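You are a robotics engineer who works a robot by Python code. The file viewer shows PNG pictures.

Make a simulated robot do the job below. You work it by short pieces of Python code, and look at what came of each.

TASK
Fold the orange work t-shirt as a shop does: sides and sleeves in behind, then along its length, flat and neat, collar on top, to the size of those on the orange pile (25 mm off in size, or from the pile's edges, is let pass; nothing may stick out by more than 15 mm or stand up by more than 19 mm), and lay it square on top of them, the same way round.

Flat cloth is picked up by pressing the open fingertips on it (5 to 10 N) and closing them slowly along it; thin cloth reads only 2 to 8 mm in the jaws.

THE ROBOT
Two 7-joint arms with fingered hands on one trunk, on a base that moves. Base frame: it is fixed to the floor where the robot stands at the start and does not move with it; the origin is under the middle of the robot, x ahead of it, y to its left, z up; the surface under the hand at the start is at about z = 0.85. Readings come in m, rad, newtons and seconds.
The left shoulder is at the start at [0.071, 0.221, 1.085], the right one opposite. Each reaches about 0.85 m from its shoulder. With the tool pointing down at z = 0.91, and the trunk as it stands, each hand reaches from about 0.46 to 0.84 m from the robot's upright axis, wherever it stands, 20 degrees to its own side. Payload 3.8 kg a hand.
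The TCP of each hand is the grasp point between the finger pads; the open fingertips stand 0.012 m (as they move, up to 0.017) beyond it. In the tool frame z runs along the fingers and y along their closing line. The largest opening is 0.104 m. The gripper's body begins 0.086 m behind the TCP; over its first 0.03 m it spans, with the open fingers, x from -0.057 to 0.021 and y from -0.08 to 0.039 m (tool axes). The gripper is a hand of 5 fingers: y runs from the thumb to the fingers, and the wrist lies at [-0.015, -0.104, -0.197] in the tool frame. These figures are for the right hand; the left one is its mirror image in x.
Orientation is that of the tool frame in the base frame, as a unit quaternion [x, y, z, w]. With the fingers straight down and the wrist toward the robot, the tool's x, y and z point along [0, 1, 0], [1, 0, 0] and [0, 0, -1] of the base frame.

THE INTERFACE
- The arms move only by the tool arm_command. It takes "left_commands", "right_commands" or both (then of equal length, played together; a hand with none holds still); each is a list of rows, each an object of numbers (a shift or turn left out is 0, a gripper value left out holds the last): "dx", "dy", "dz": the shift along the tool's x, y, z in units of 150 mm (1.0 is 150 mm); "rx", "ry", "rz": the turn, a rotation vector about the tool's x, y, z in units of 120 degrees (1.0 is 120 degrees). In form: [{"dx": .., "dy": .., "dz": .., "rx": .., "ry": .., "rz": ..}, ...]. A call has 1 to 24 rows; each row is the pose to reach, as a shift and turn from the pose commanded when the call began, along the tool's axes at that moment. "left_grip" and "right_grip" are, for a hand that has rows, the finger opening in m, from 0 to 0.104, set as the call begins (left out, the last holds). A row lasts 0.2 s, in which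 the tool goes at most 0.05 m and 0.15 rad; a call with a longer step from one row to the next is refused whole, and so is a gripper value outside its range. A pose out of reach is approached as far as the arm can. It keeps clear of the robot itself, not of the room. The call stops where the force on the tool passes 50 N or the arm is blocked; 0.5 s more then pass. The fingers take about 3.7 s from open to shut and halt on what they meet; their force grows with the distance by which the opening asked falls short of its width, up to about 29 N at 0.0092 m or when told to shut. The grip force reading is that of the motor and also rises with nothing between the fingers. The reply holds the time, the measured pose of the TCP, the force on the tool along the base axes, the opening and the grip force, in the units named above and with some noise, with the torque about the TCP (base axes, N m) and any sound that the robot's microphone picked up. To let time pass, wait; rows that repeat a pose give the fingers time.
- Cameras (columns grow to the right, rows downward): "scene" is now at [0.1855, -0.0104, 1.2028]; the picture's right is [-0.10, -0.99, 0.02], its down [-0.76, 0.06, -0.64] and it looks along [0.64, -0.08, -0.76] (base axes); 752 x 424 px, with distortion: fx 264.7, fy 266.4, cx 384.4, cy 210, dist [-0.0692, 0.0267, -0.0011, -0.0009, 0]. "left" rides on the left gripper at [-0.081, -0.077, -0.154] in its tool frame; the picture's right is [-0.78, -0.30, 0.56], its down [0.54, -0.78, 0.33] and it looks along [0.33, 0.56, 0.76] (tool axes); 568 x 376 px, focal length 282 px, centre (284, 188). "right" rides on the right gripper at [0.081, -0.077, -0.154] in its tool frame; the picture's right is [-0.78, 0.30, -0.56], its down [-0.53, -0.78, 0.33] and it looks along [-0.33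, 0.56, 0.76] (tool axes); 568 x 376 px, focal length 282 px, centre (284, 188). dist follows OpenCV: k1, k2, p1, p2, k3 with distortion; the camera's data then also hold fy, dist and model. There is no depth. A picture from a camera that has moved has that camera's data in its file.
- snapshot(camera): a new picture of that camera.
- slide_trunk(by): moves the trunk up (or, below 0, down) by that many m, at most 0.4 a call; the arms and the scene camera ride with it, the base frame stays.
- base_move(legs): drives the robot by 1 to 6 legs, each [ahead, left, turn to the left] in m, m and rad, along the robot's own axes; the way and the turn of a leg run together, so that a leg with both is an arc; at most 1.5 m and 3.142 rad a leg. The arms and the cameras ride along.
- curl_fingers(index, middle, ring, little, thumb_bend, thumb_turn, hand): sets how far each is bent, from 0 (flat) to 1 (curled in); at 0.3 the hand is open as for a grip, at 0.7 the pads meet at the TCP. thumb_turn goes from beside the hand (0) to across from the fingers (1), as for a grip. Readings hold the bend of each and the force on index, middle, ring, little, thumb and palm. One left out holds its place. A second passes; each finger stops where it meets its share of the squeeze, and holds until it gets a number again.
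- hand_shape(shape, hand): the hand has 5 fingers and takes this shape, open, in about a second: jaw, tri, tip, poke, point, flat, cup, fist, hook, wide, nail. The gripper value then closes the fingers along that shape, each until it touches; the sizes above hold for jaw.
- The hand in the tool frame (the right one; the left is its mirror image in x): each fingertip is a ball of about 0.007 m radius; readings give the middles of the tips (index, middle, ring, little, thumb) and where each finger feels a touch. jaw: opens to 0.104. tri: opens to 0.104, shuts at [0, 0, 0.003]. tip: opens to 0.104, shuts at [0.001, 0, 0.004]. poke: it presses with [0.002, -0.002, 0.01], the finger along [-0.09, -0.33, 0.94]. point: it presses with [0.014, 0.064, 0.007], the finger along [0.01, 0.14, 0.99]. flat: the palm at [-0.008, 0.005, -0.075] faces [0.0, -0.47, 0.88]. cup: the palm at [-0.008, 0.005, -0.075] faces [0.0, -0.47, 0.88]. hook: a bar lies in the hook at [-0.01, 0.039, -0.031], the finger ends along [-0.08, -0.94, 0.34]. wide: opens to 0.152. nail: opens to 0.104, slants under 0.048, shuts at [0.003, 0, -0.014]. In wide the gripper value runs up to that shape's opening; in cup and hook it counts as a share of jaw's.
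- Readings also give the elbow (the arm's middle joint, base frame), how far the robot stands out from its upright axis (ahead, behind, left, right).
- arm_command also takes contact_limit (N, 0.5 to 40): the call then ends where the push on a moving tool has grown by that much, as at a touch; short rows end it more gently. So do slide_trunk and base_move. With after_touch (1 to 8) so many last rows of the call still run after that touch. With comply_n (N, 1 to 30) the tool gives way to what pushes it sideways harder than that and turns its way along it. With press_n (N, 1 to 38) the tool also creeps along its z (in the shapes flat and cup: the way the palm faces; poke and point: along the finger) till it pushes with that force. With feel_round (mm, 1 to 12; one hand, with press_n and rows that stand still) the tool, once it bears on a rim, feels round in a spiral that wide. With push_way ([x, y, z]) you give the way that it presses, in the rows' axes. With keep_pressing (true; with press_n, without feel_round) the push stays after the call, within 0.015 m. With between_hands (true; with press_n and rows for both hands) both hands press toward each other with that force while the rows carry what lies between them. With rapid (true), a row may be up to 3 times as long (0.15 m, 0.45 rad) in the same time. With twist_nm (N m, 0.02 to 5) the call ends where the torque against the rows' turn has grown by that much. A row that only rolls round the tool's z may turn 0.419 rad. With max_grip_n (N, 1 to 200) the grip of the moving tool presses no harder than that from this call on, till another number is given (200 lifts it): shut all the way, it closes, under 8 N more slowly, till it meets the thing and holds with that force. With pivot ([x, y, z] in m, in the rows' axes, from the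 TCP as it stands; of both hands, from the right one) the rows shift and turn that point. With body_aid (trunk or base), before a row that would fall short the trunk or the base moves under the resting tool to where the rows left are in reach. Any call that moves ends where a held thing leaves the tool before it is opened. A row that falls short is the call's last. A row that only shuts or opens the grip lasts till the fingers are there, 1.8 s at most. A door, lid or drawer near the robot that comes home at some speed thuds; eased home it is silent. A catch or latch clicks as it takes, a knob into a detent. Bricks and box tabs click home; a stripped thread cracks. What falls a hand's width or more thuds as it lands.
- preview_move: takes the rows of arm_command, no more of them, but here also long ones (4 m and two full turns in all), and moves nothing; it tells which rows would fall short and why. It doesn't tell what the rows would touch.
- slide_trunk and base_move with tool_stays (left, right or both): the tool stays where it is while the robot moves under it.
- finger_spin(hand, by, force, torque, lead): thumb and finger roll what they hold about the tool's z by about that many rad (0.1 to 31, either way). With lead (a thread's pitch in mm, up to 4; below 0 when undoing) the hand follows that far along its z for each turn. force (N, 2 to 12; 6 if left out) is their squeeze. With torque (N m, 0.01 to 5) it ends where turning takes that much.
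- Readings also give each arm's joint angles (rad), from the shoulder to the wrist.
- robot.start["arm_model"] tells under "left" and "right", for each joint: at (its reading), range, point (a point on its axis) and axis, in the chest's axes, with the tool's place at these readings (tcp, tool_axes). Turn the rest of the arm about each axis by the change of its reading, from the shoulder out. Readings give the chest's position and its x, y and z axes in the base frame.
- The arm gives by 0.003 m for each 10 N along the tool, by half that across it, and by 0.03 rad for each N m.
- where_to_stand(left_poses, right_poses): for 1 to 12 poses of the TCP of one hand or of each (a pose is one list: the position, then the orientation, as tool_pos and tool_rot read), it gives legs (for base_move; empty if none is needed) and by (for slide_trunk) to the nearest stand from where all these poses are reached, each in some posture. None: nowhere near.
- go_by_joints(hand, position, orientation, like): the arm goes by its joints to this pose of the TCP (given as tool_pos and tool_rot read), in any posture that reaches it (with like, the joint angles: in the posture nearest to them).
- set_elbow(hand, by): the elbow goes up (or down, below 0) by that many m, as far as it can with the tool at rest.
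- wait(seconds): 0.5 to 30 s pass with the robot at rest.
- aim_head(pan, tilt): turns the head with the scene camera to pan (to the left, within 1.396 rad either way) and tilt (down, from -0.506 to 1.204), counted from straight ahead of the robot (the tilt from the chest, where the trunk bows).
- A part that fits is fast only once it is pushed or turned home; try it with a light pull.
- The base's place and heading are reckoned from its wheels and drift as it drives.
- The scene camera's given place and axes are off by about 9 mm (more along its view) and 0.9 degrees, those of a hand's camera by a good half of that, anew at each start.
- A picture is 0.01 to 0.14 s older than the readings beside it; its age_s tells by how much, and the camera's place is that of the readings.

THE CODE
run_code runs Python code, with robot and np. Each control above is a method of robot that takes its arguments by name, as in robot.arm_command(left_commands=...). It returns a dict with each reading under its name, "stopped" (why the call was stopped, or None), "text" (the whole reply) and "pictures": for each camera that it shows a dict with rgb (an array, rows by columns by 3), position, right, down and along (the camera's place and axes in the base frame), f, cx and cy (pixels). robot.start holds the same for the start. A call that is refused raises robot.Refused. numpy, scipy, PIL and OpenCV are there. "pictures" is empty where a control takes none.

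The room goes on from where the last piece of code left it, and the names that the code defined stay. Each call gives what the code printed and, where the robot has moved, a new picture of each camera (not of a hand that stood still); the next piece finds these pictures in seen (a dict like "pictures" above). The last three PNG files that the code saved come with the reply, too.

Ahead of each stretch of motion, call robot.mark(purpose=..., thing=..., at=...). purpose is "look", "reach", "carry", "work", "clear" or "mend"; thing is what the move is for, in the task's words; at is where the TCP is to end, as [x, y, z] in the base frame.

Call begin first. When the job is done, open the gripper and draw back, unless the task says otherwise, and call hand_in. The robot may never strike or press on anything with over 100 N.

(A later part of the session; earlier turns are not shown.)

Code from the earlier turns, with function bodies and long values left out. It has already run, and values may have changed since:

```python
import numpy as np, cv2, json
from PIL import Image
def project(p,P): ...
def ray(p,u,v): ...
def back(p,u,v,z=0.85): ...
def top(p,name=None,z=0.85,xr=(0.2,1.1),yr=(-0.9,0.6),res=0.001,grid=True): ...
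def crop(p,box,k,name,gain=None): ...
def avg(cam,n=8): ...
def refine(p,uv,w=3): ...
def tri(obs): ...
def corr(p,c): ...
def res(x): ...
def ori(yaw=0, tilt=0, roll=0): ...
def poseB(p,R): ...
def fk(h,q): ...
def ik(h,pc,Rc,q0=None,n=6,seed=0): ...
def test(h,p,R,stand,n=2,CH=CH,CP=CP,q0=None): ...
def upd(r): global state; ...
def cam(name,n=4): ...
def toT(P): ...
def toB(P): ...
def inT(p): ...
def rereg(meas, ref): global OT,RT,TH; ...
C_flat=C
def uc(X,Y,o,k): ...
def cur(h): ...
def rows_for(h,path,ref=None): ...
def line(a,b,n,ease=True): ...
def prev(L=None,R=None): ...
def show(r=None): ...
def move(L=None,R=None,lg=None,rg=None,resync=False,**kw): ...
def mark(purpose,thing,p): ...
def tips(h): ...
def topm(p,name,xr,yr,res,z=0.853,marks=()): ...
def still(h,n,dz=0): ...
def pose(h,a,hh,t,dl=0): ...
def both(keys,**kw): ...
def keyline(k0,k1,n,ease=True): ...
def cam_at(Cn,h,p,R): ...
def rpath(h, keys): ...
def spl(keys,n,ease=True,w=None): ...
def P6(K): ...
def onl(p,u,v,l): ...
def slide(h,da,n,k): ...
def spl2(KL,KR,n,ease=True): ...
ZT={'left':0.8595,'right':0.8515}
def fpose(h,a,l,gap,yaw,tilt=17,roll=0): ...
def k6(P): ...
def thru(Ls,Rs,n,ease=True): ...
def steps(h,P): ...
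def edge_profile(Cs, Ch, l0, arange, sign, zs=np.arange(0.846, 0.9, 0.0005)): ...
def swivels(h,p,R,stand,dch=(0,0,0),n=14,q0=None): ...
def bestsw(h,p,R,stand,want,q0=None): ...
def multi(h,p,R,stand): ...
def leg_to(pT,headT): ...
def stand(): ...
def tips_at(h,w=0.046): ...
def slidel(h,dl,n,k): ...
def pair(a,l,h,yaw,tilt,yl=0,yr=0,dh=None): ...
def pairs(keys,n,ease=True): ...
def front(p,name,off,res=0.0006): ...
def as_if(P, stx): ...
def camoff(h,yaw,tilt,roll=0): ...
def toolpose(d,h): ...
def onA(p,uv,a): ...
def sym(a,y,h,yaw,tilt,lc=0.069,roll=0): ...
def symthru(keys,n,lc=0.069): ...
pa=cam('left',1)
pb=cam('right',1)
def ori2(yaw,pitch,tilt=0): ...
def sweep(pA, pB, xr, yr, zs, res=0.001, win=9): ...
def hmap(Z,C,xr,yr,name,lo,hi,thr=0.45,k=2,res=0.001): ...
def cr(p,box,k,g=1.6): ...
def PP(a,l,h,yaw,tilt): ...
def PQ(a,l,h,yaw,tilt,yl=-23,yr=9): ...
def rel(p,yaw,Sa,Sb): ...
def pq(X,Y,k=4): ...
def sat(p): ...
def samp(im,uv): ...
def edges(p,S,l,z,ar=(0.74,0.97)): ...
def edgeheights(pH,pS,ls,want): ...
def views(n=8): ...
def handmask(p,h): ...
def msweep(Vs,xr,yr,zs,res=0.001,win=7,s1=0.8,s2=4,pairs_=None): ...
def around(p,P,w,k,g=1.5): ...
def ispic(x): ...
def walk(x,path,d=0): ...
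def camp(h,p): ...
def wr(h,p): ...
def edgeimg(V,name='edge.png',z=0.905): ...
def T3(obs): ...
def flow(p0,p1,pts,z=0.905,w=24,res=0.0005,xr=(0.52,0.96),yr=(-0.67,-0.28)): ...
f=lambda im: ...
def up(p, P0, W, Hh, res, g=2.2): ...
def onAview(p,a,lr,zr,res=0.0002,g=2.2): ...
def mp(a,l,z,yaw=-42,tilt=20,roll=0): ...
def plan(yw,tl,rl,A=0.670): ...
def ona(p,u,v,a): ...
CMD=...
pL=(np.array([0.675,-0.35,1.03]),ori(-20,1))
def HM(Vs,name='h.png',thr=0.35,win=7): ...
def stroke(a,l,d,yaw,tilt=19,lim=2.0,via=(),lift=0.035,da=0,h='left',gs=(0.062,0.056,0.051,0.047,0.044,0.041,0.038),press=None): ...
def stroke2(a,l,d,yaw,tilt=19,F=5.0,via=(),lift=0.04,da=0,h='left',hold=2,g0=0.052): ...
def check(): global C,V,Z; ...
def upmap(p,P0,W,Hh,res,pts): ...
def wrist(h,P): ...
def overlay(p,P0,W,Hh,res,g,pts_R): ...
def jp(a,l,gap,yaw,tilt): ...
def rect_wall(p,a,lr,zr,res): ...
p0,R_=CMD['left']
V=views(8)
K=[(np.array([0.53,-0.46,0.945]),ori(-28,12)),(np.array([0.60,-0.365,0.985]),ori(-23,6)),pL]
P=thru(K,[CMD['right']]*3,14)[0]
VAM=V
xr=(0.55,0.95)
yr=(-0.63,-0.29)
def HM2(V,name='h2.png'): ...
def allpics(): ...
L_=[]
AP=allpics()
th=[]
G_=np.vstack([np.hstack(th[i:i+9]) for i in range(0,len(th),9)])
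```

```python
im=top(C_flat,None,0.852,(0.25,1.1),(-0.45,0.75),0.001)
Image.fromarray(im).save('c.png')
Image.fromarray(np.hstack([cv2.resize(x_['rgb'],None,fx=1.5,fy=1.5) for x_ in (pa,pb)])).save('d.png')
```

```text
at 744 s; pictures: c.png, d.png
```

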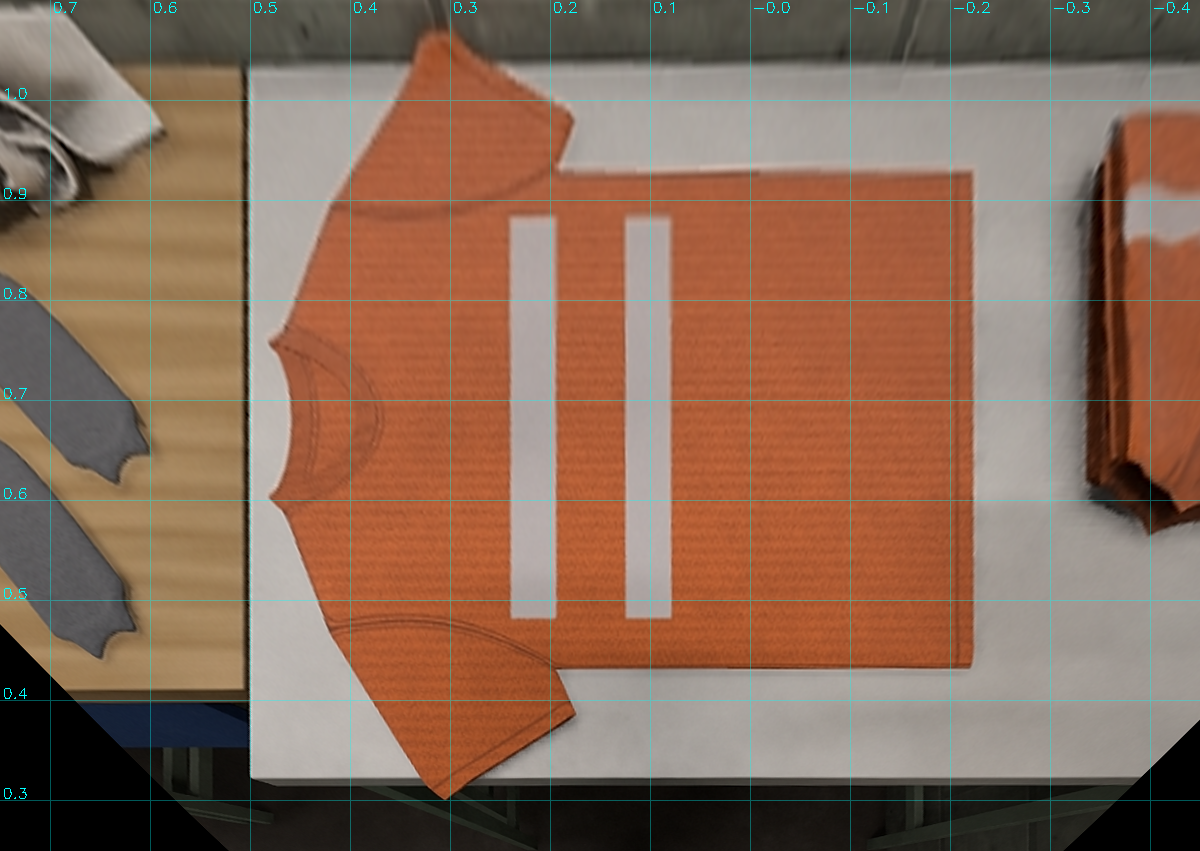

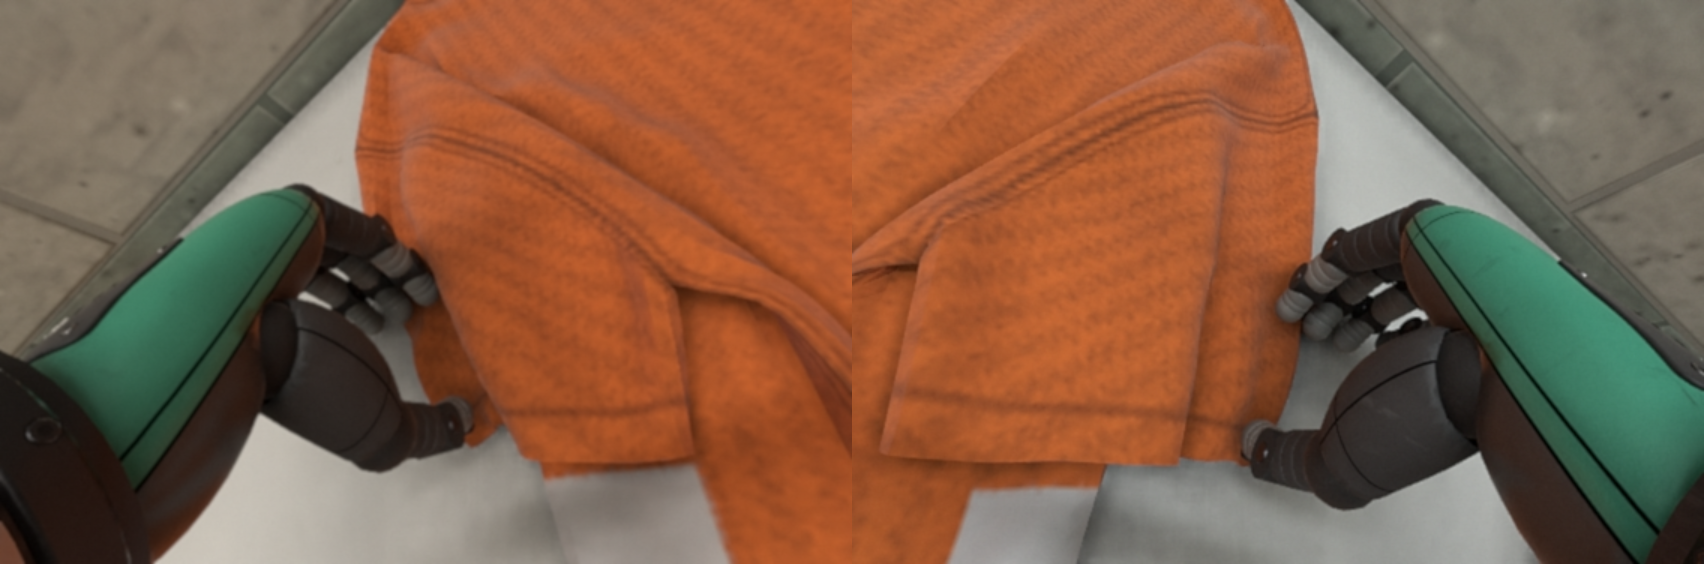

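```python
def hover(h='left'): return (tips(h)[:,2]-ZT[h]-0.007).round(3)
yaw,tilt=-24,21
K=[fpose('left',0.79,-0.425,0.13,yaw,10),fpose('left',0.80,-0.435,0.085,yaw,tilt-2),fpose('left',0.80,-0.442,0.062,yaw,tilt),fpose('left',0.80,-0.455,0.055,yaw,tilt)]
P=thru(K,[CMD['right']]*4,12)[0]
P2=[fpose('left',0.80-0.0006*i,-0.455-0.007*i,0.055,yaw-0.5*i,tilt) for i in range(1,13)]
print(prev(P+P2,None)[:100],[ (np.linalg.norm(camp('left',a_)-camp('right',CMD['right'])).round(3)) for a_ in P][:5])
mark('work','orange work t-shirt: smooth the middle',P2[-1][0])
r=move(P+P2,None); show(); print(hover())
p0,R_=CMD['left']
r=move([(p0+np.array(d),R_) for d in ([0,-0.002,0.004],[0,-0.003,0.014],[-0.004,-0.002,0.03],[-0.015,0.003,0.048])],None)
V=views(8)
Image.fromarray((255*(top(V['R'],None,0.905,(0.56,0.96),(-0.64,-0.28),0.0004)/255.)**(1/1.3)).astype('u1')).save('t.png')
```

```text
every row is in reach
left fingertips at the last pose, as now bent (base frame): [[0.526, -0.791, 0 [np.float64(0.047), np.float64(0.047), np.float64(0.053), np.float64(0.066), np.float64(0.083)]
t 748.8 stopped None
left [ 0.708  -0.5028  0.8633] ypr [-29.9  20.9   0. ] F [-0.1 -0.8 -0.7] w 0.0 gf 0.1 ff [0.1, 0.0, 0.0, 0.0, 0.1, 0.1] elb [ 0.46 -0.1   1.05] q [ 1.7   0.09 -1.63  1.05  0.6  -0.87  1.2 ]
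right [ 0.674  -0.5254  1.0305] ypr [-2.2  1.2  0. ] F [0.3 0.3 1. ] w 0.0 gf 0.1 ff [0.0, 0.1, 0.0, 0.0, 0.0, 0.1] elb [ 0.25 -0.6   1.14] q [ 2.02  0.45 -1.5   1.07  1.46 -1.18  0.34]
[0.053 0.053 0.054 0.053 0.061]
at 750 s; pictures: scene, left, t.png
```

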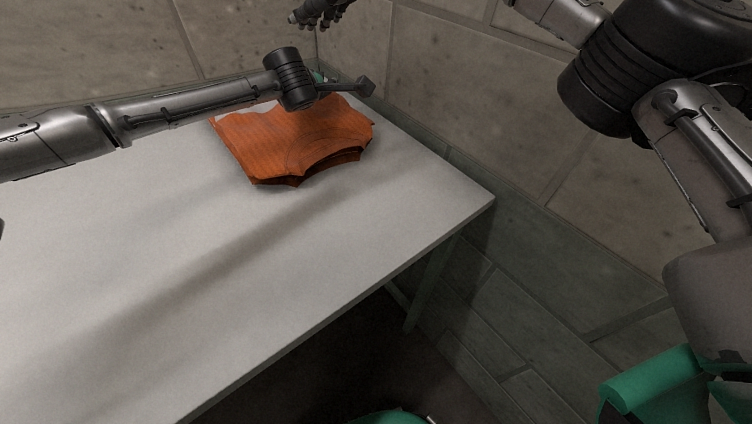

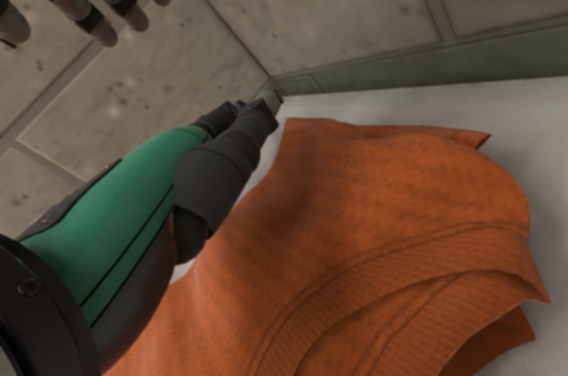

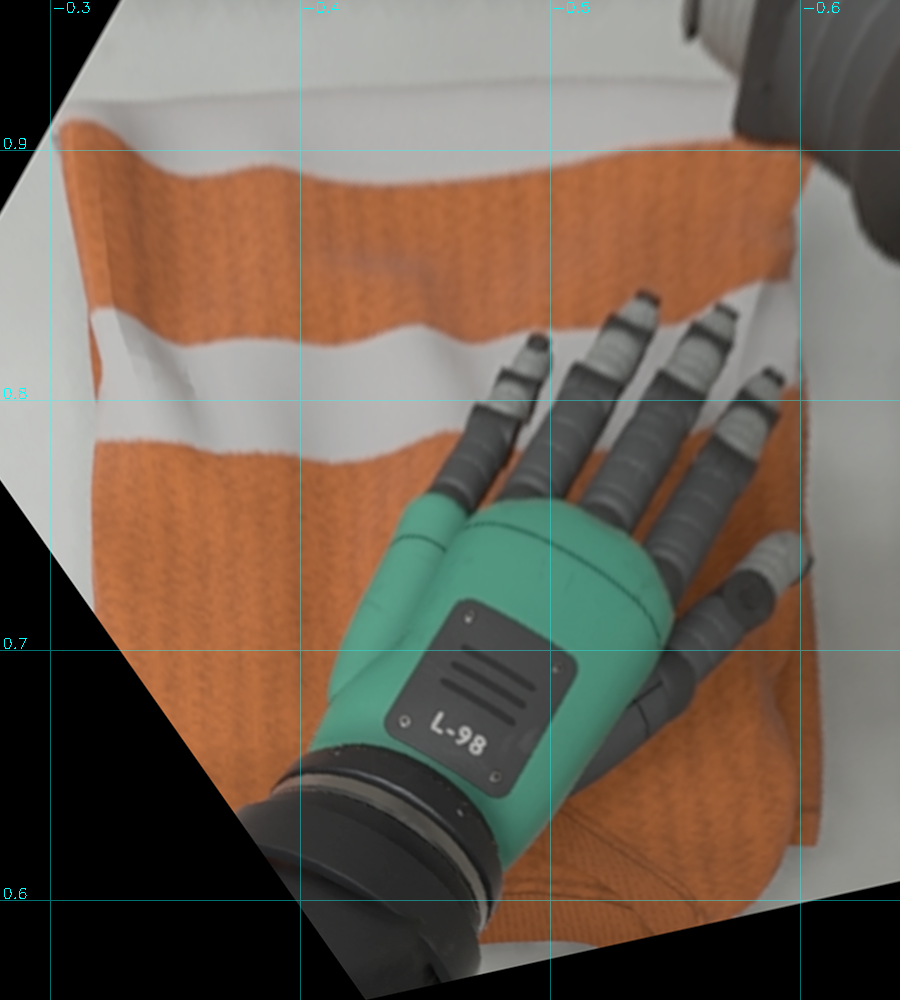

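```python
yaw,tilt=-24,25
K=[fpose('left',0.765,-0.48,0.105,-27,22),fpose('left',0.752,-0.432,0.092,yaw,tilt-1),fpose('left',0.75,-0.425,0.068,yaw,tilt),fpose('left',0.75,-0.436,0.053,yaw,tilt)]
P=thru(K,[CMD['right']]*4,10)[0]
P2=[fpose('left',0.75-0.0003*i,-0.436-0.007*i,0.051,yaw-0.45*i,tilt) for i in range(1,14)]
t=prev(P+P2,None); print(t[:200])
if t.startswith('every'):
    mark('work','orange work t-shirt: smooth the middle',P2[-1][0])
    r=move(P+P2,None,); show(); print(hover())
    p0,R_=CMD['left']
    K=[(p0+[0,-0.002,0.02],R_),(p0+[0.0,0.03,0.06],ori(-27,20)),(np.array([0.675,-0.37,0.955]),ori(-22,12)),pL]
    P=thru(K,[CMD['right']]*4,14)[0]
    mark('look','orange work t-shirt on the pile',pL[0])
    r=move(P,None); show()
    check(); VAN=V; Zc,C1,Z2,C2=HM2(V,'h.png')
```

```text
every row is in reach
left fingertips at the last pose, as now bent (base frame): [[0.486, -0.763, 0.915], [0.51, -0.758, 0.915], [0.52, -0.736, 0.916], [0.521, -0.702, 0.913], [0.435, -0.746, 0.92]]
t 755.3 stopped None
left [ 0.6648 -0.4932  0.8533] ypr [-29.7  24.9   0. ] F [0.  0.5 0.2] w 0.0 gf 0.1 ff [0.1, 0.1, 0.0, 0.0, 0.1, 0.0] elb [ 0.47 -0.07  1.04] q [ 1.67  0.18 -1.67  1.33  0.4  -0.99  1.42]
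right [ 0.6739 -0.5252  1.0306] ypr [-2.2  1.2  0. ] F [0.7 0.2 0.6] w 0.0 gf 0.1 ff [0.0, 0.0, 0.0, 0.0, 0.0, 0.1] elb [ 0.25 -0.6   1.14] q [ 2.02  0.45 -1.5   1.07  1.46 -1.18  0.34]
[0.05  0.049 0.049 0.057 0.053]
t 758.8 stopped None
left [ 0.6755 -0.3507  1.0283] ypr [-20.    0.9  -0. ] F [-0.1 -0.9 -0.5] w 0.096 gf 0.0 ff [0.0, 0.0, 0.0, 0.0, 0.0, 0.1] elb [0.47 0.   1.14] q [ 1.99  0.42 -1.43  1.37  1.17 -1.44  0.94]
right [ 0.6745 -0.5252  1.0301] ypr [-2.2  1.1 -0. ] F [0.3 0.3 0.6] w 0.0 gf 0.1 ff [0.1, 0.0, 0.1, 0.0, 0.0, 0.0] elb [ 0.25 -0.6   1.14] q [ 2.02  0.45 -1.5   1.07  1.46 -1.18  0.34]
0.36 [39. 61. 70. 74. 82. 87.]
bias [  0.3   9.  -30.   20. ]
at 759 s; pictures: scene, left, t.png, s.png, h.png
```

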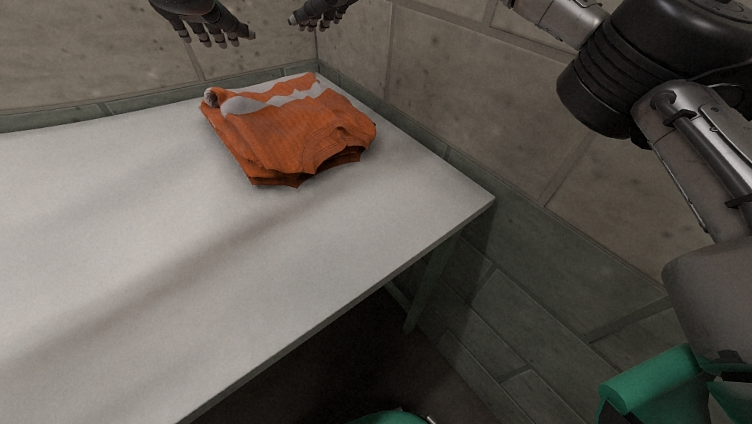

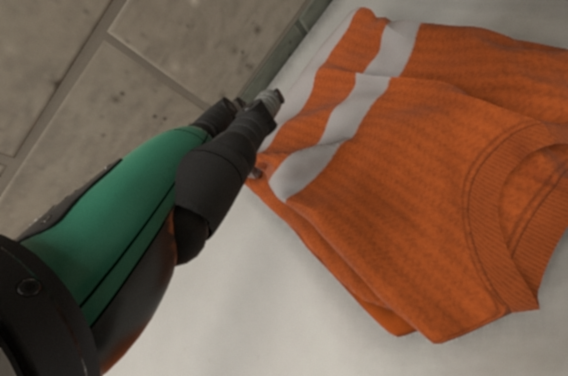

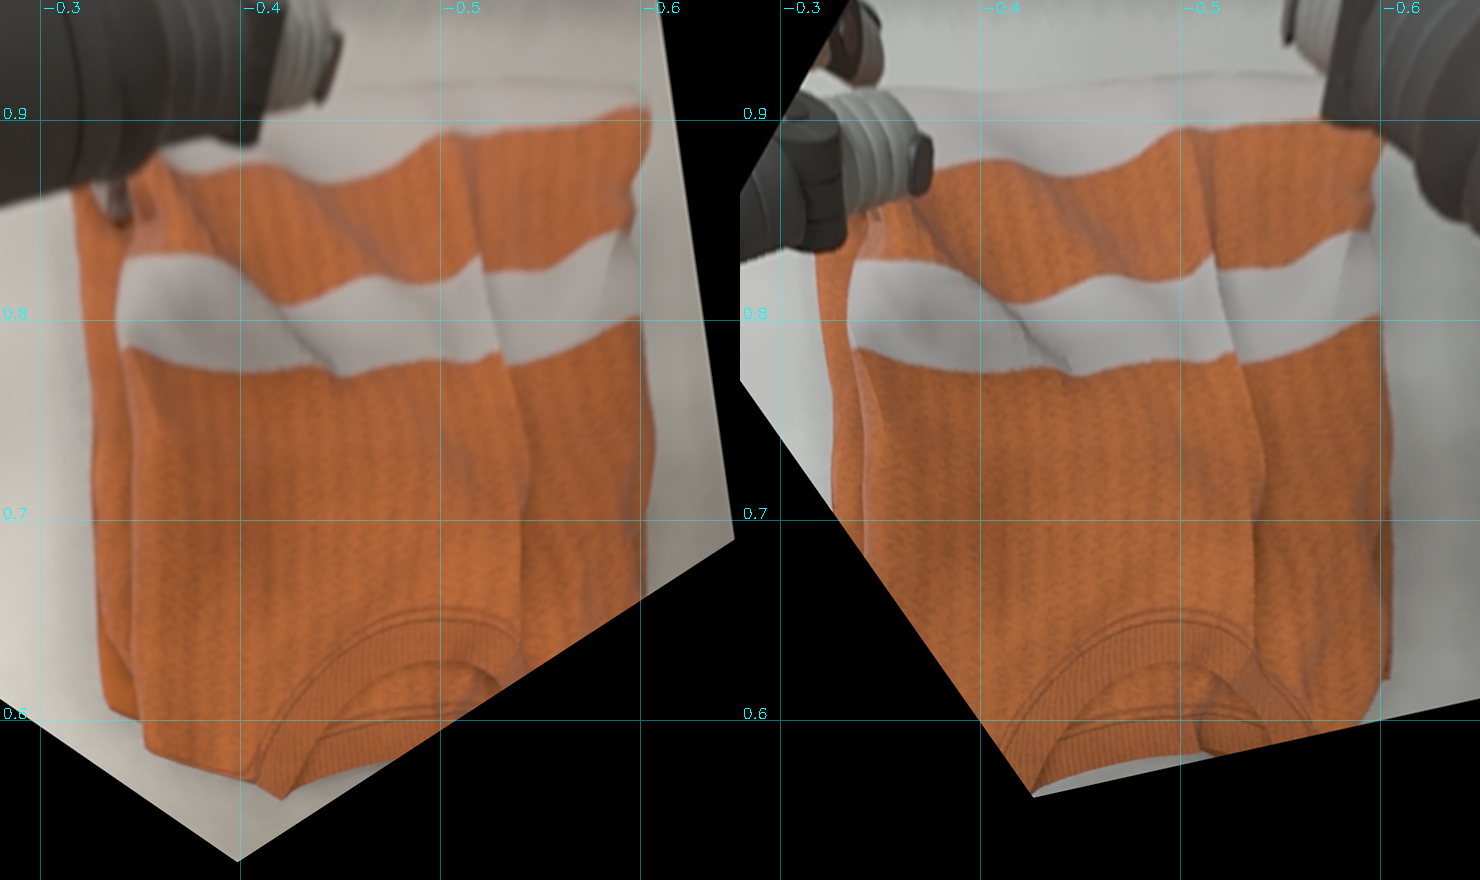

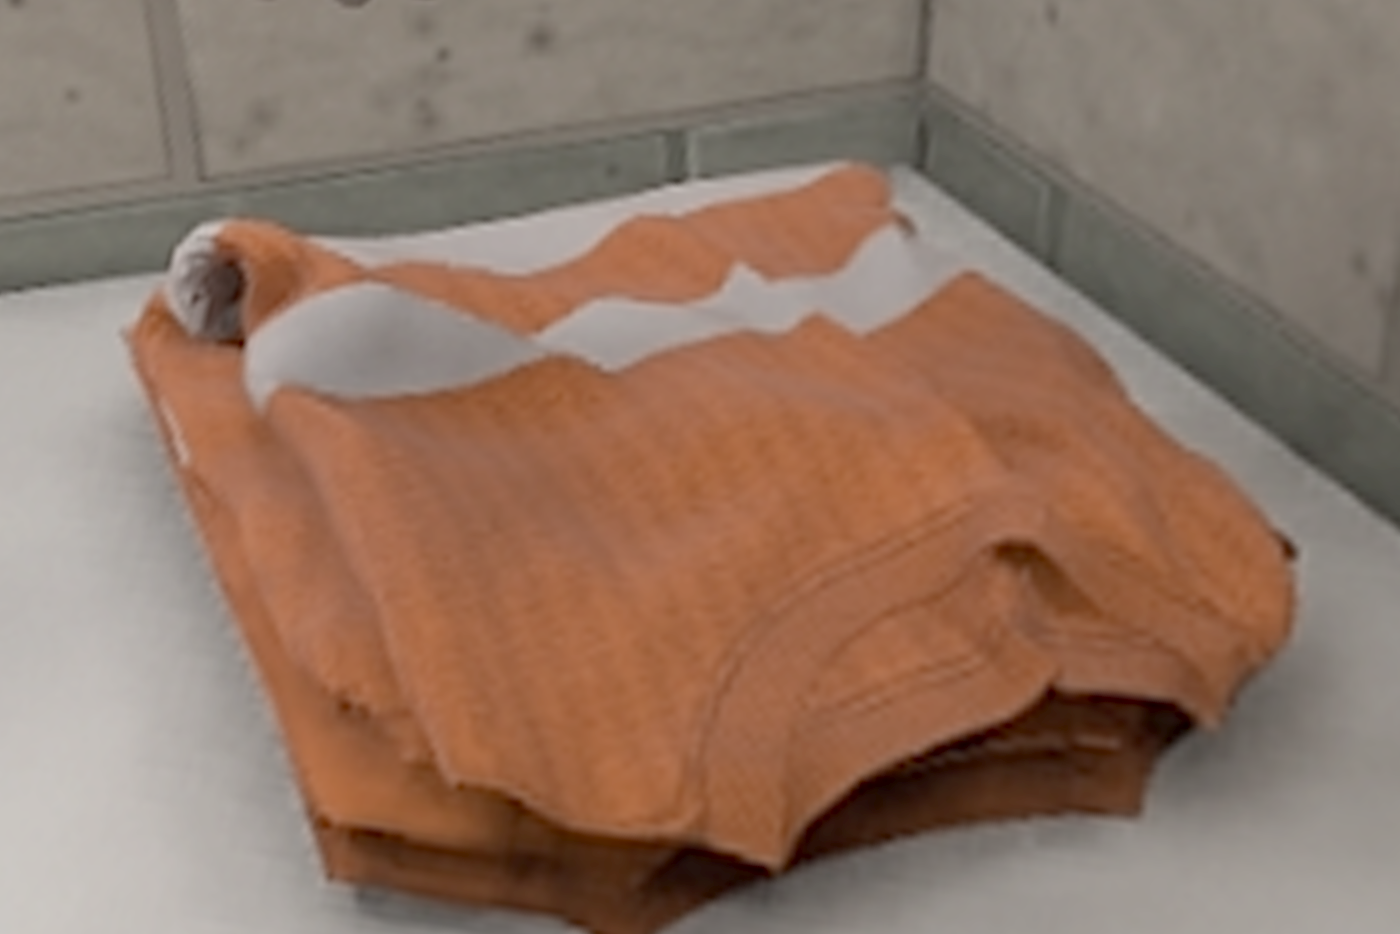

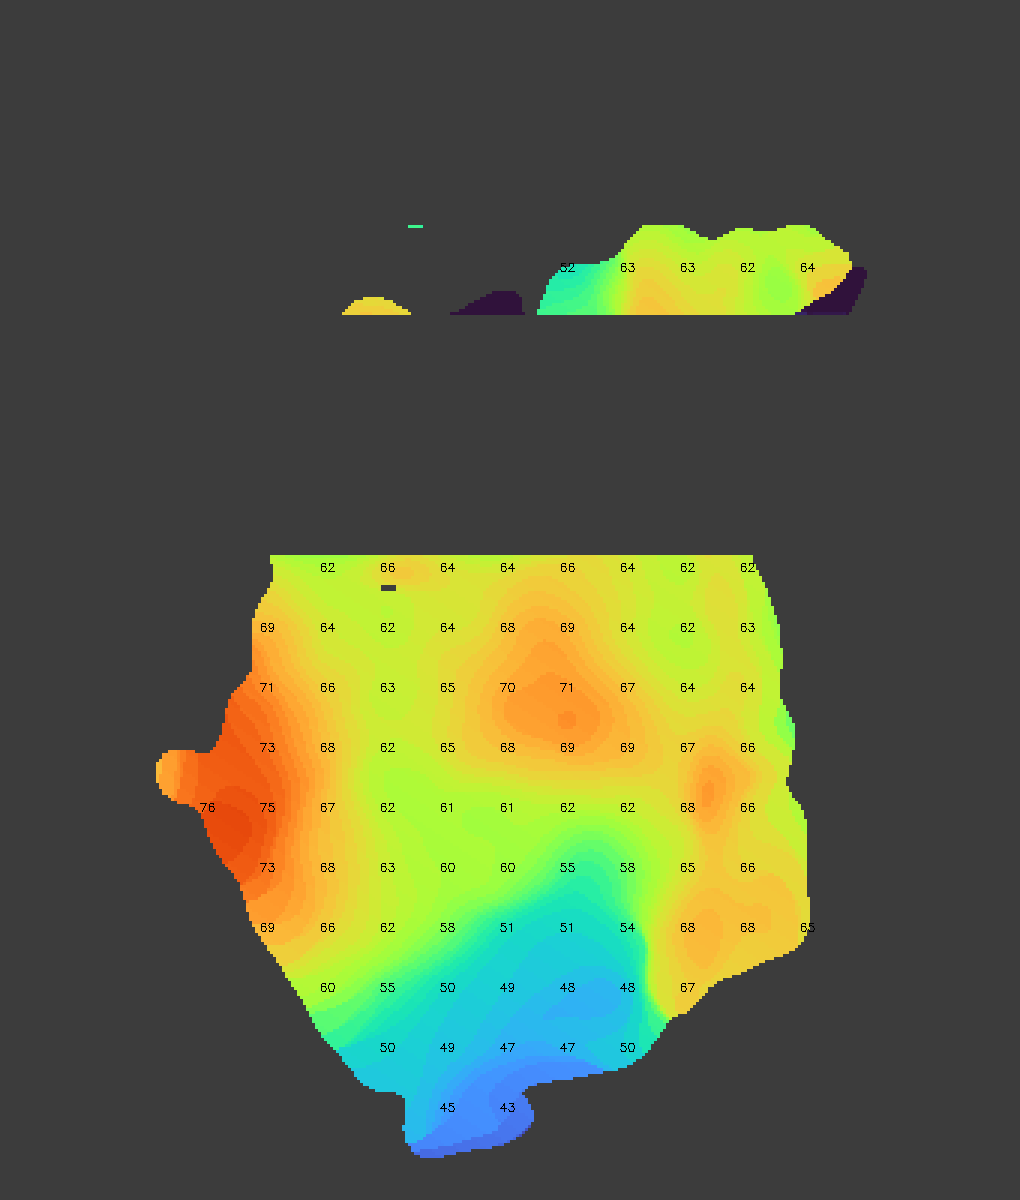

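```python
pts=[(a,l) for a in (0.61,0.64,0.68,0.72,0.75,0.855) for l in (-0.36,-0.39,-0.42,-0.46,-0.50,-0.55,-0.575)]
def flow2(p0,p1,pts,z=0.912,w=26,res=0.0005,xr=(0.50,0.98),yr=(-0.69,-0.26),s=95):
    a=cv2.cvtColor(top(p0,None,z,xr,yr,res,False),cv2.COLOR_RGB2GRAY); b=cv2.cvtColor(top(p1,None,z,xr,yr,res,False),cv2.COLOR_RGB2GRAY)
    f=lambda x:cv2.GaussianBlur(x.astype('f4'),(0,0),1.2)-cv2.GaussianBlur(x.astype('f4'),(0,0),6)
    a=f(a);b=f(b);out=[]
    for A,L in pts:
        r_=int((xr[1]-A)/res);c=int((yr[1]-L)/res); sv=36
        r0=max(r_-w-sv,0);c0=max(c-w-s,0)
        m=cv2.matchTemplate(b[r0:r_+w+sv,c0:c+w+s],a[r_-w:r_+w,c-w:c+w],cv2.TM_CCOEFF_NORMED)
        i,j=np.unravel_index(m.argmax(),m.shape)
        out.append((round(-(r0+i-(r_-w))*res*1000),round(-(c0+j-(c-w))*res*1000),round(float(m.max()),2)))
    return out
def flowtab(Va,Vb,k='R',As=(0.855,0.75,0.72,0.68,0.64,0.61),Ls=(-0.355,-0.39,-0.42,-0.46,-0.50,-0.54,-0.57)):
    print('      '+'  '.join(f'{l:12.3f}' for l in Ls))
    for a in As:
        o=flow2(Va[k],Vb[k],[(a,l) for l in Ls]); print(f'{a:.3f} '+'  '.join(f'{x[0]:3d},{x[1]:4d}({x[2]:.1f})' if x[2]>0.45 else '      -      ' for x in o))
flowtab(VAM,VAN,'R'); flowtab(VAM,VAN,'L')
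Image.fromarray(up(V['S'],(0.80,-0.37,0.905),0.2,0.16,0.0002,1.5)).save('d.png')
```

```text
-0.355        -0.390        -0.420        -0.460        -0.500        -0.540        -0.570
0.855  -2,   0(0.6)  -12, -18(0.6)  -16,   6(0.5)   -3, -12(0.5)   -5, -42(0.6)    2,  -3(0.9)    3,  -4(0.9)
0.750  -1, -34(0.8)   -2, -35(0.6)  -16, -14(0.5)   -8,  20(0.6)  -16,  -9(0.5)    2, -23(0.5)    2, -11(0.6)
0.720   1, -34(0.8)   -2, -36(0.7)    6, -39(0.5)    2, -42(0.6)   16, -36(0.6)    7,  17(0.5)    4, -15(0.8)
0.680  -8,  46(1.0)   -2, -34(0.8)    2, -34(0.8)    2, -34(0.6)    8, -25(0.6)    2, -17(0.8)    4,  44(0.6)
0.640   1,  24(1.0)    9,   6(0.9)    1, -30(0.8)    2, -30(0.9)        -          2, -16(0.8)    2, -10(0.6)
0.610  17,  12(1.0)   15,  48(1.0)    4, -33(0.7)    0, -18(0.9)        -              -          2, -11(0.8)
            -0.355        -0.390        -0.420        -0.460        -0.500        -0.540        -0.570
0.855  -5,  45(0.8)  -12, -18(0.7)  -18,   4(0.6)   -4, -12(0.6)   16, -31(0.7)    2,  -3(0.9)    3,  -4(0.9)
0.750  -1, -32(0.8)   -2, -34(0.8)    2,  37(0.7)   -2,  10(0.6)    4,  -5(0.5)    2,  -8(0.6)    2, -10(0.6)
0.720   2, -35(0.9)   -2, -34(0.8)  -14,  -2(0.7)    2, -42(0.6)   11, -38(0.6)   16,  -7(0.6)    5, -16(0.8)
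0.680   0, -34(0.8)   -4, -32(0.9)  -10,   3(0.7)   -6,  -9(0.6)   -3,  40(0.5)    2, -17(0.7)        -      
0.640   0, -32(0.9)    0, -31(0.9)    0, -30(0.8)    2, -30(0.9)        -         18, -28(0.9)  -15, -36(1.0)
0.610   0, -29(0.8)    0, -29(0.9)    3, -32(0.7)    0, -18(0.9)   -2,   4(0.8)    2, -47(1.0)   12, -32(1.0)
at 759 s; pictures: d.png
```

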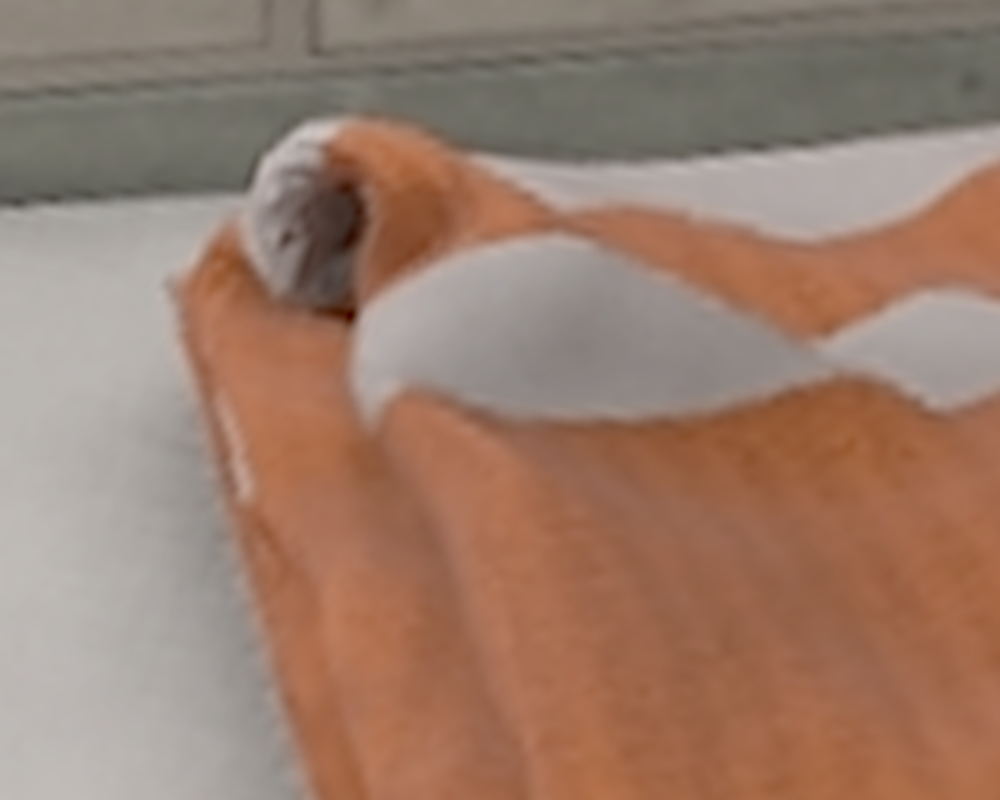

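```python
yaw,tilt=-20,24
a0,l0=0.78,-0.408
K=[fpose('left',0.775,-0.39,0.135,yaw,11),fpose('left',a0,l0,0.09,yaw,tilt-2),fpose('left',a0,l0,0.066,yaw,tilt),fpose('left',a0,l0,0.052,yaw,tilt)]
P=thru(K,[CMD['right']]*4,12)[0]
P2=[fpose('left',a0,l0+0.004*i,0.050,yaw,tilt) for i in range(0,6)]
t=prev(P+P2,None); print(t[:100],[ (np.linalg.norm(camp('left',a_)-camp('right',CMD['right'])).round(3)) for a_ in P][:5])
if t.startswith('every'):
    mark('mend','orange work t-shirt: draw the top back to the left',fpose('left',a0,l0+0.03,0.05,yaw,tilt)[0])
    r=move(P+P2,None); show(); print(hover())
    V=views(8)
    Image.fromarray((255*(top(V['R'],None,0.905,(0.56,0.96),(-0.64,-0.28),0.0004)/255.)**(1/1.3)).astype('u1')).save('t.png')
    flowtab(VAM,V,'R')
```

```text
every row is in reach
left fingertips at the last pose, as now bent (base frame): [[0.568, -0.65, 0. [np.float64(0.052), np.float64(0.058), np.float64(0.069), np.float64(0.085), np.float64(0.103)]
t 762.9 stopped None
left [ 0.6929 -0.3688  0.8536] ypr [-20.   23.8   0.2] F [ 0.2 -2.1  0.7] w 0.096 gf 0.1 ff [0.0, 0.1, 0.0, 0.0, 0.0, 0.0] elb [0.48 0.02 1.05] q [ 1.7   0.51 -1.7   1.64  0.39 -1.12  1.51]
right [ 0.6741 -0.5252  1.0305] ypr [-2.2  1.2  0. ] F [0.5 0.2 0.9] w 0.0 gf 0.1 ff [0.0, 0.0, 0.1, 0.1, 0.0, 0.0] elb [ 0.25 -0.6   1.14] q [ 2.02  0.45 -1.5   1.07  1.46 -1.18  0.34]
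[0.049 0.048 0.048 0.051 0.053]
            -0.355        -0.390        -0.420        -0.460        -0.500        -0.540        -0.570
0.855       -         -8, -15(0.7)   -8,  -3(0.6)   -4,  -9(0.6)   16, -30(0.6)    1,  -3(0.9)    2,  -3(0.9)
0.750       -        -10, -46(0.5)        -         -5,  11(0.6)  -16,  -8(0.5)    2,  -9(0.9)    2, -11(0.6)
0.720       -         17, -44(0.5)    6, -22(0.6)    2, -26(0.7)    5, -26(0.7)    2, -12(0.7)    4, -15(0.8)
0.680 -10,  46(1.0)  -14, -31(0.5)    2, -18(0.8)    2, -20(0.8)   17,  42(0.5)    2, -16(0.8)    2, -14(0.6)
0.640  14,  34(1.0)   -6,  -4(0.9)    0, -16(0.9)    1, -16(0.9)    2, -16(0.6)    2, -14(0.9)    2, -10(0.7)
0.610  18,  16(1.0)   13,  46(1.0)    0, -16(0.8)   -2, -14(1.0)   -2, -18(0.6)        -          1, -10(0.8)
at 763 s; pictures: scene, left, t.png
```

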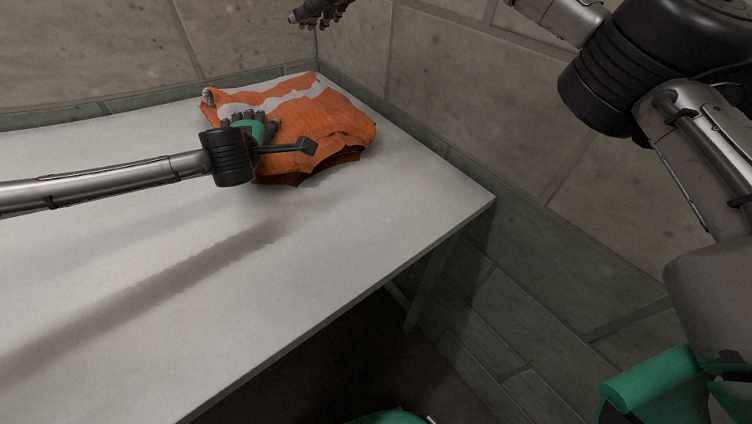

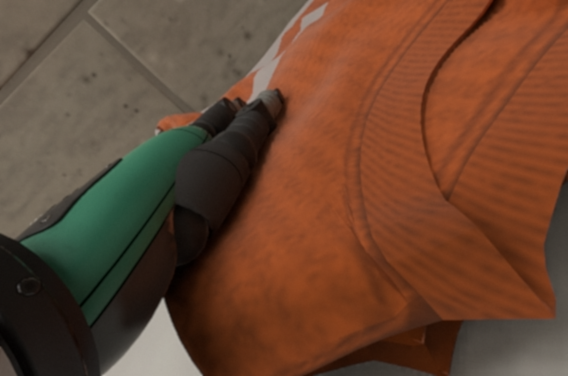

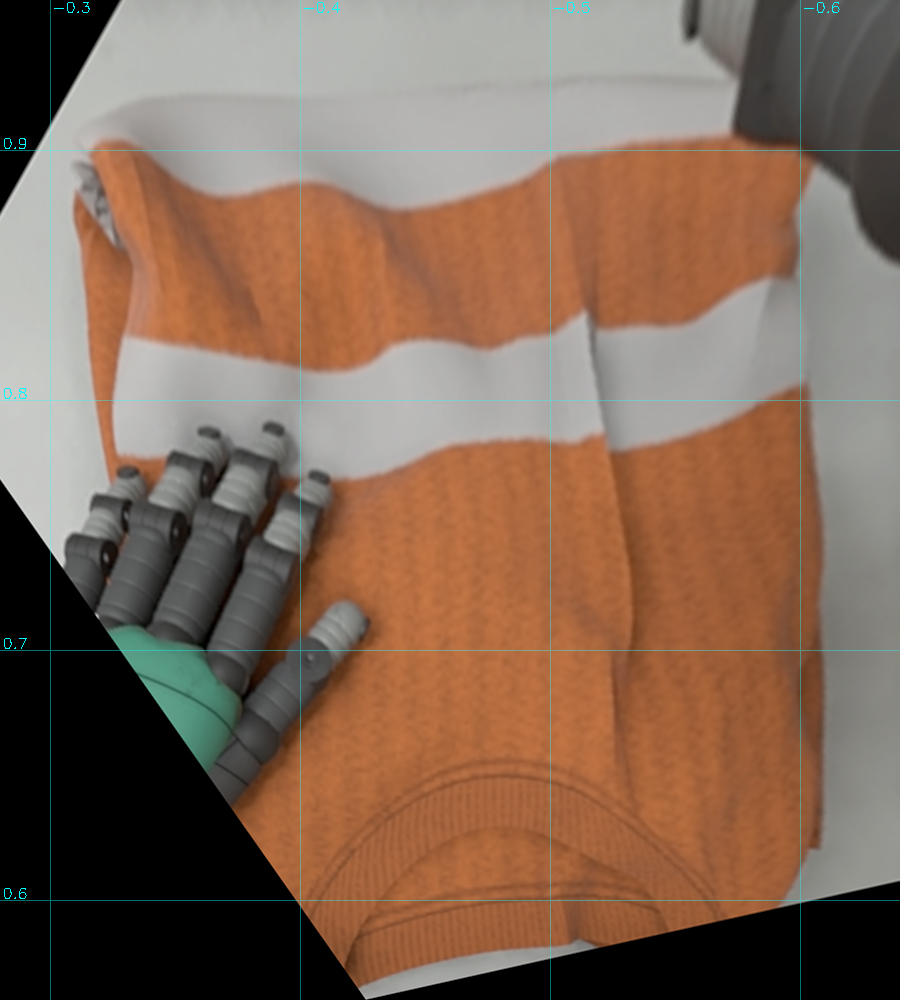

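```python
P2=[fpose('left',a0+0.001*(i-5),l0+0.02+0.0043*(i-5),0.050,yaw,tilt) for i in range(6,9)]
r=move(P2,None); show(); print(hover())
V=views(8)
Image.fromarray((255*(top(V['R'],None,0.905,(0.56,0.96),(-0.64,-0.28),0.0004)/255.)**(1/1.3)).astype('u1')).save('t.png')
flowtab(VAM,V,'R')
```

```text
t 764.1 stopped None
left [ 0.6959 -0.3553  0.8538] ypr [-20.   23.8   0.2] F [-0.6 -1.7  0.7] w 0.096 gf 0.0 ff [0.0, 0.0, 0.0, 0.1, 0.1, 0.0] elb [0.48 0.04 1.05] q [ 1.7   0.56 -1.7   1.67  0.39 -1.11  1.5 ]
right [ 0.674  -0.5252  1.0306] ypr [-2.2  1.2  0. ] F [0.4 0.4 1. ] w 0.0 gf 0.1 ff [0.1, 0.0, 0.0, 0.0, 0.1, 0.0] elb [ 0.25 -0.6   1.14] q [ 2.02  0.45 -1.5   1.07  1.46 -1.18  0.34]
[0.049 0.048 0.049 0.051 0.053]
            -0.355        -0.390        -0.420        -0.460        -0.500        -0.540        -0.570
0.855       -         -5, -10(0.8)  -18,   0(0.6)   -4,  -7(0.7)   -8,   5(0.6)    1,  -3(0.9)    2,  -3(0.9)
0.750       -         -5, -48(0.5)  -10, -12(0.5)   -2,  22(0.6)    6, -18(0.6)    2,  -9(0.9)    2, -10(0.7)
0.720       -         11, -48(0.5)    8, -12(0.6)    5, -16(0.8)   14, -16(0.7)    2, -11(0.8)    4, -14(0.8)
0.680 -14,  42(1.0)   -6, -48(0.6)    4, -10(0.8)    5, -12(0.9)    2,  24(0.6)    3, -13(0.9)    3, -13(0.6)
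0.640  18,  36(1.0)  -16,  48(0.9)    2,  -8(1.0)    3,  -9(1.0)    4, -11(0.7)    3, -10(0.9)    2,  -8(0.7)
0.610  18,  14(1.0)   15,  47(1.0)    2,  -8(0.7)   -2, -11(0.9)   -2,  -9(0.6)        -          0,  -8(0.8)
at 764 s; pictures: scene, left, t.png
```

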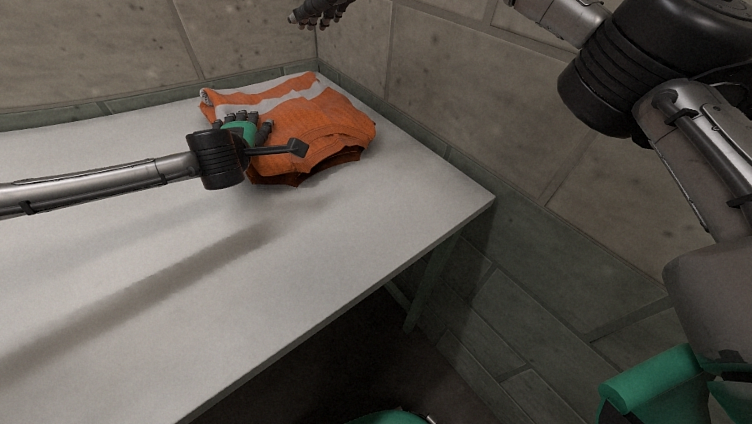

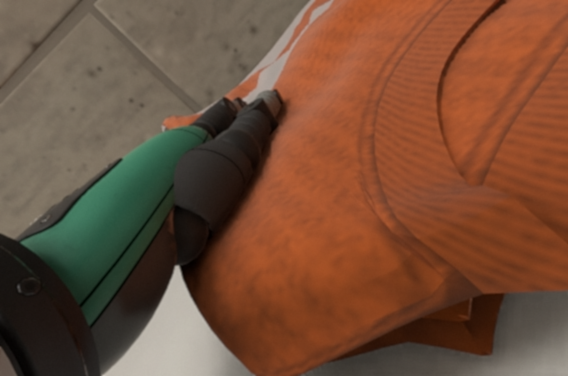

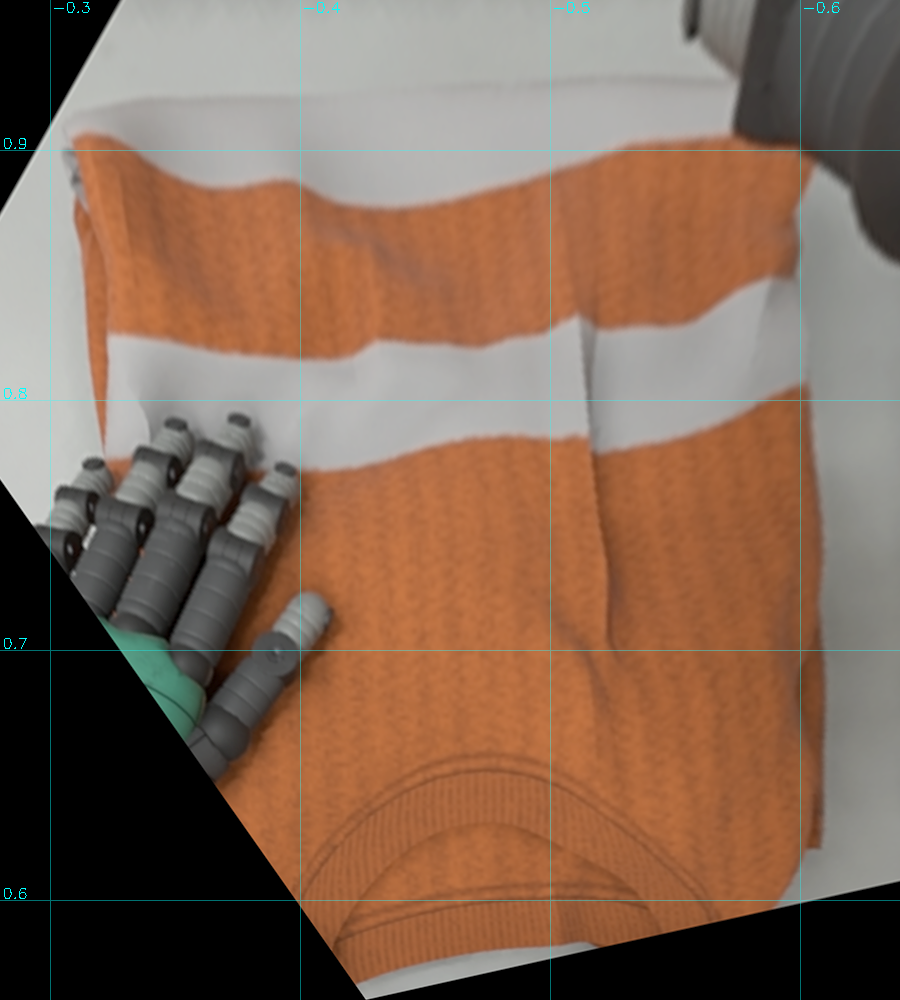

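```python
a1,l1=a0+0.003,l0+0.0329
P2=[fpose('left',a1+0.001*i,l1+0.0033*i,0.050,yaw+1.6*i,tilt) for i in range(1,4)]
print(prev(P2,None)[:40])
r=move(P2,None); show(); print(hover())
V=views(8)
Image.fromarray((255*(top(V['R'],None,0.905,(0.56,0.96),(-0.64,-0.28),0.0004)/255.)**(1/1.3)).astype('u1')).save('t.png')
flowtab(VAM,V,'R')
```

```text
every row is in reach
left fingertips at
t 765.1 stopped None
left [ 0.6976 -0.3537  0.8537] ypr [-15.3  23.9   0.1] F [-0.6 -1.6  0.9] w 0.096 gf 0.1 ff [0.0, 0.1, 0.0, 0.0, 0.0, 0.0] elb [0.48 0.03 1.05] q [ 1.69  0.52 -1.68  1.65  0.38 -1.19  1.54]
right [ 0.674  -0.5253  1.0305] ypr [-2.2  1.2  0. ] F [0.5 0.2 0.9] w 0.0 gf 0.1 ff [0.0, 0.0, 0.0, 0.0, 0.0, 0.1] elb [ 0.25 -0.6   1.14] q [ 2.02  0.45 -1.5   1.07  1.46 -1.18  0.34]
[0.049 0.049 0.049 0.051 0.053]
            -0.355        -0.390        -0.420        -0.460        -0.500        -0.540        -0.570
0.855       -         -4,  -7(0.8)   -4,   7(0.7)   -4,  -6(0.8)  -10,   7(0.7)    1,  -3(0.9)    2,  -3(0.9)
0.750       -          0, -42(0.5)   -7,  -7(0.5)    6, -12(0.6)    8,   0(0.6)    2,  -8(0.9)    2, -10(0.7)
0.720       -         14, -42(0.5)   10,  -8(0.7)    8, -10(0.8)    7, -12(0.6)    3, -10(0.8)    5, -14(0.8)
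0.680 -10,  44(1.0)   -3, -44(0.5)    7,  -7(0.8)    8,  -8(0.9)    8, -10(0.7)    4, -11(0.9)    4, -12(0.5)
0.640 -14,  14(1.0)  -18,  46(1.0)    5,  -7(0.9)    6,  -7(0.9)    7,  -8(0.8)    5,  -8(0.8)    2,  -6(0.7)
0.610  18,  14(1.0)   -4,  36(1.0)    3,  -8(0.7)   -1, -10(0.9)   -1,  -8(0.6)    0,  -5(0.5)    0,  -7(0.8)
at 765 s; pictures: scene, left, t.png
```

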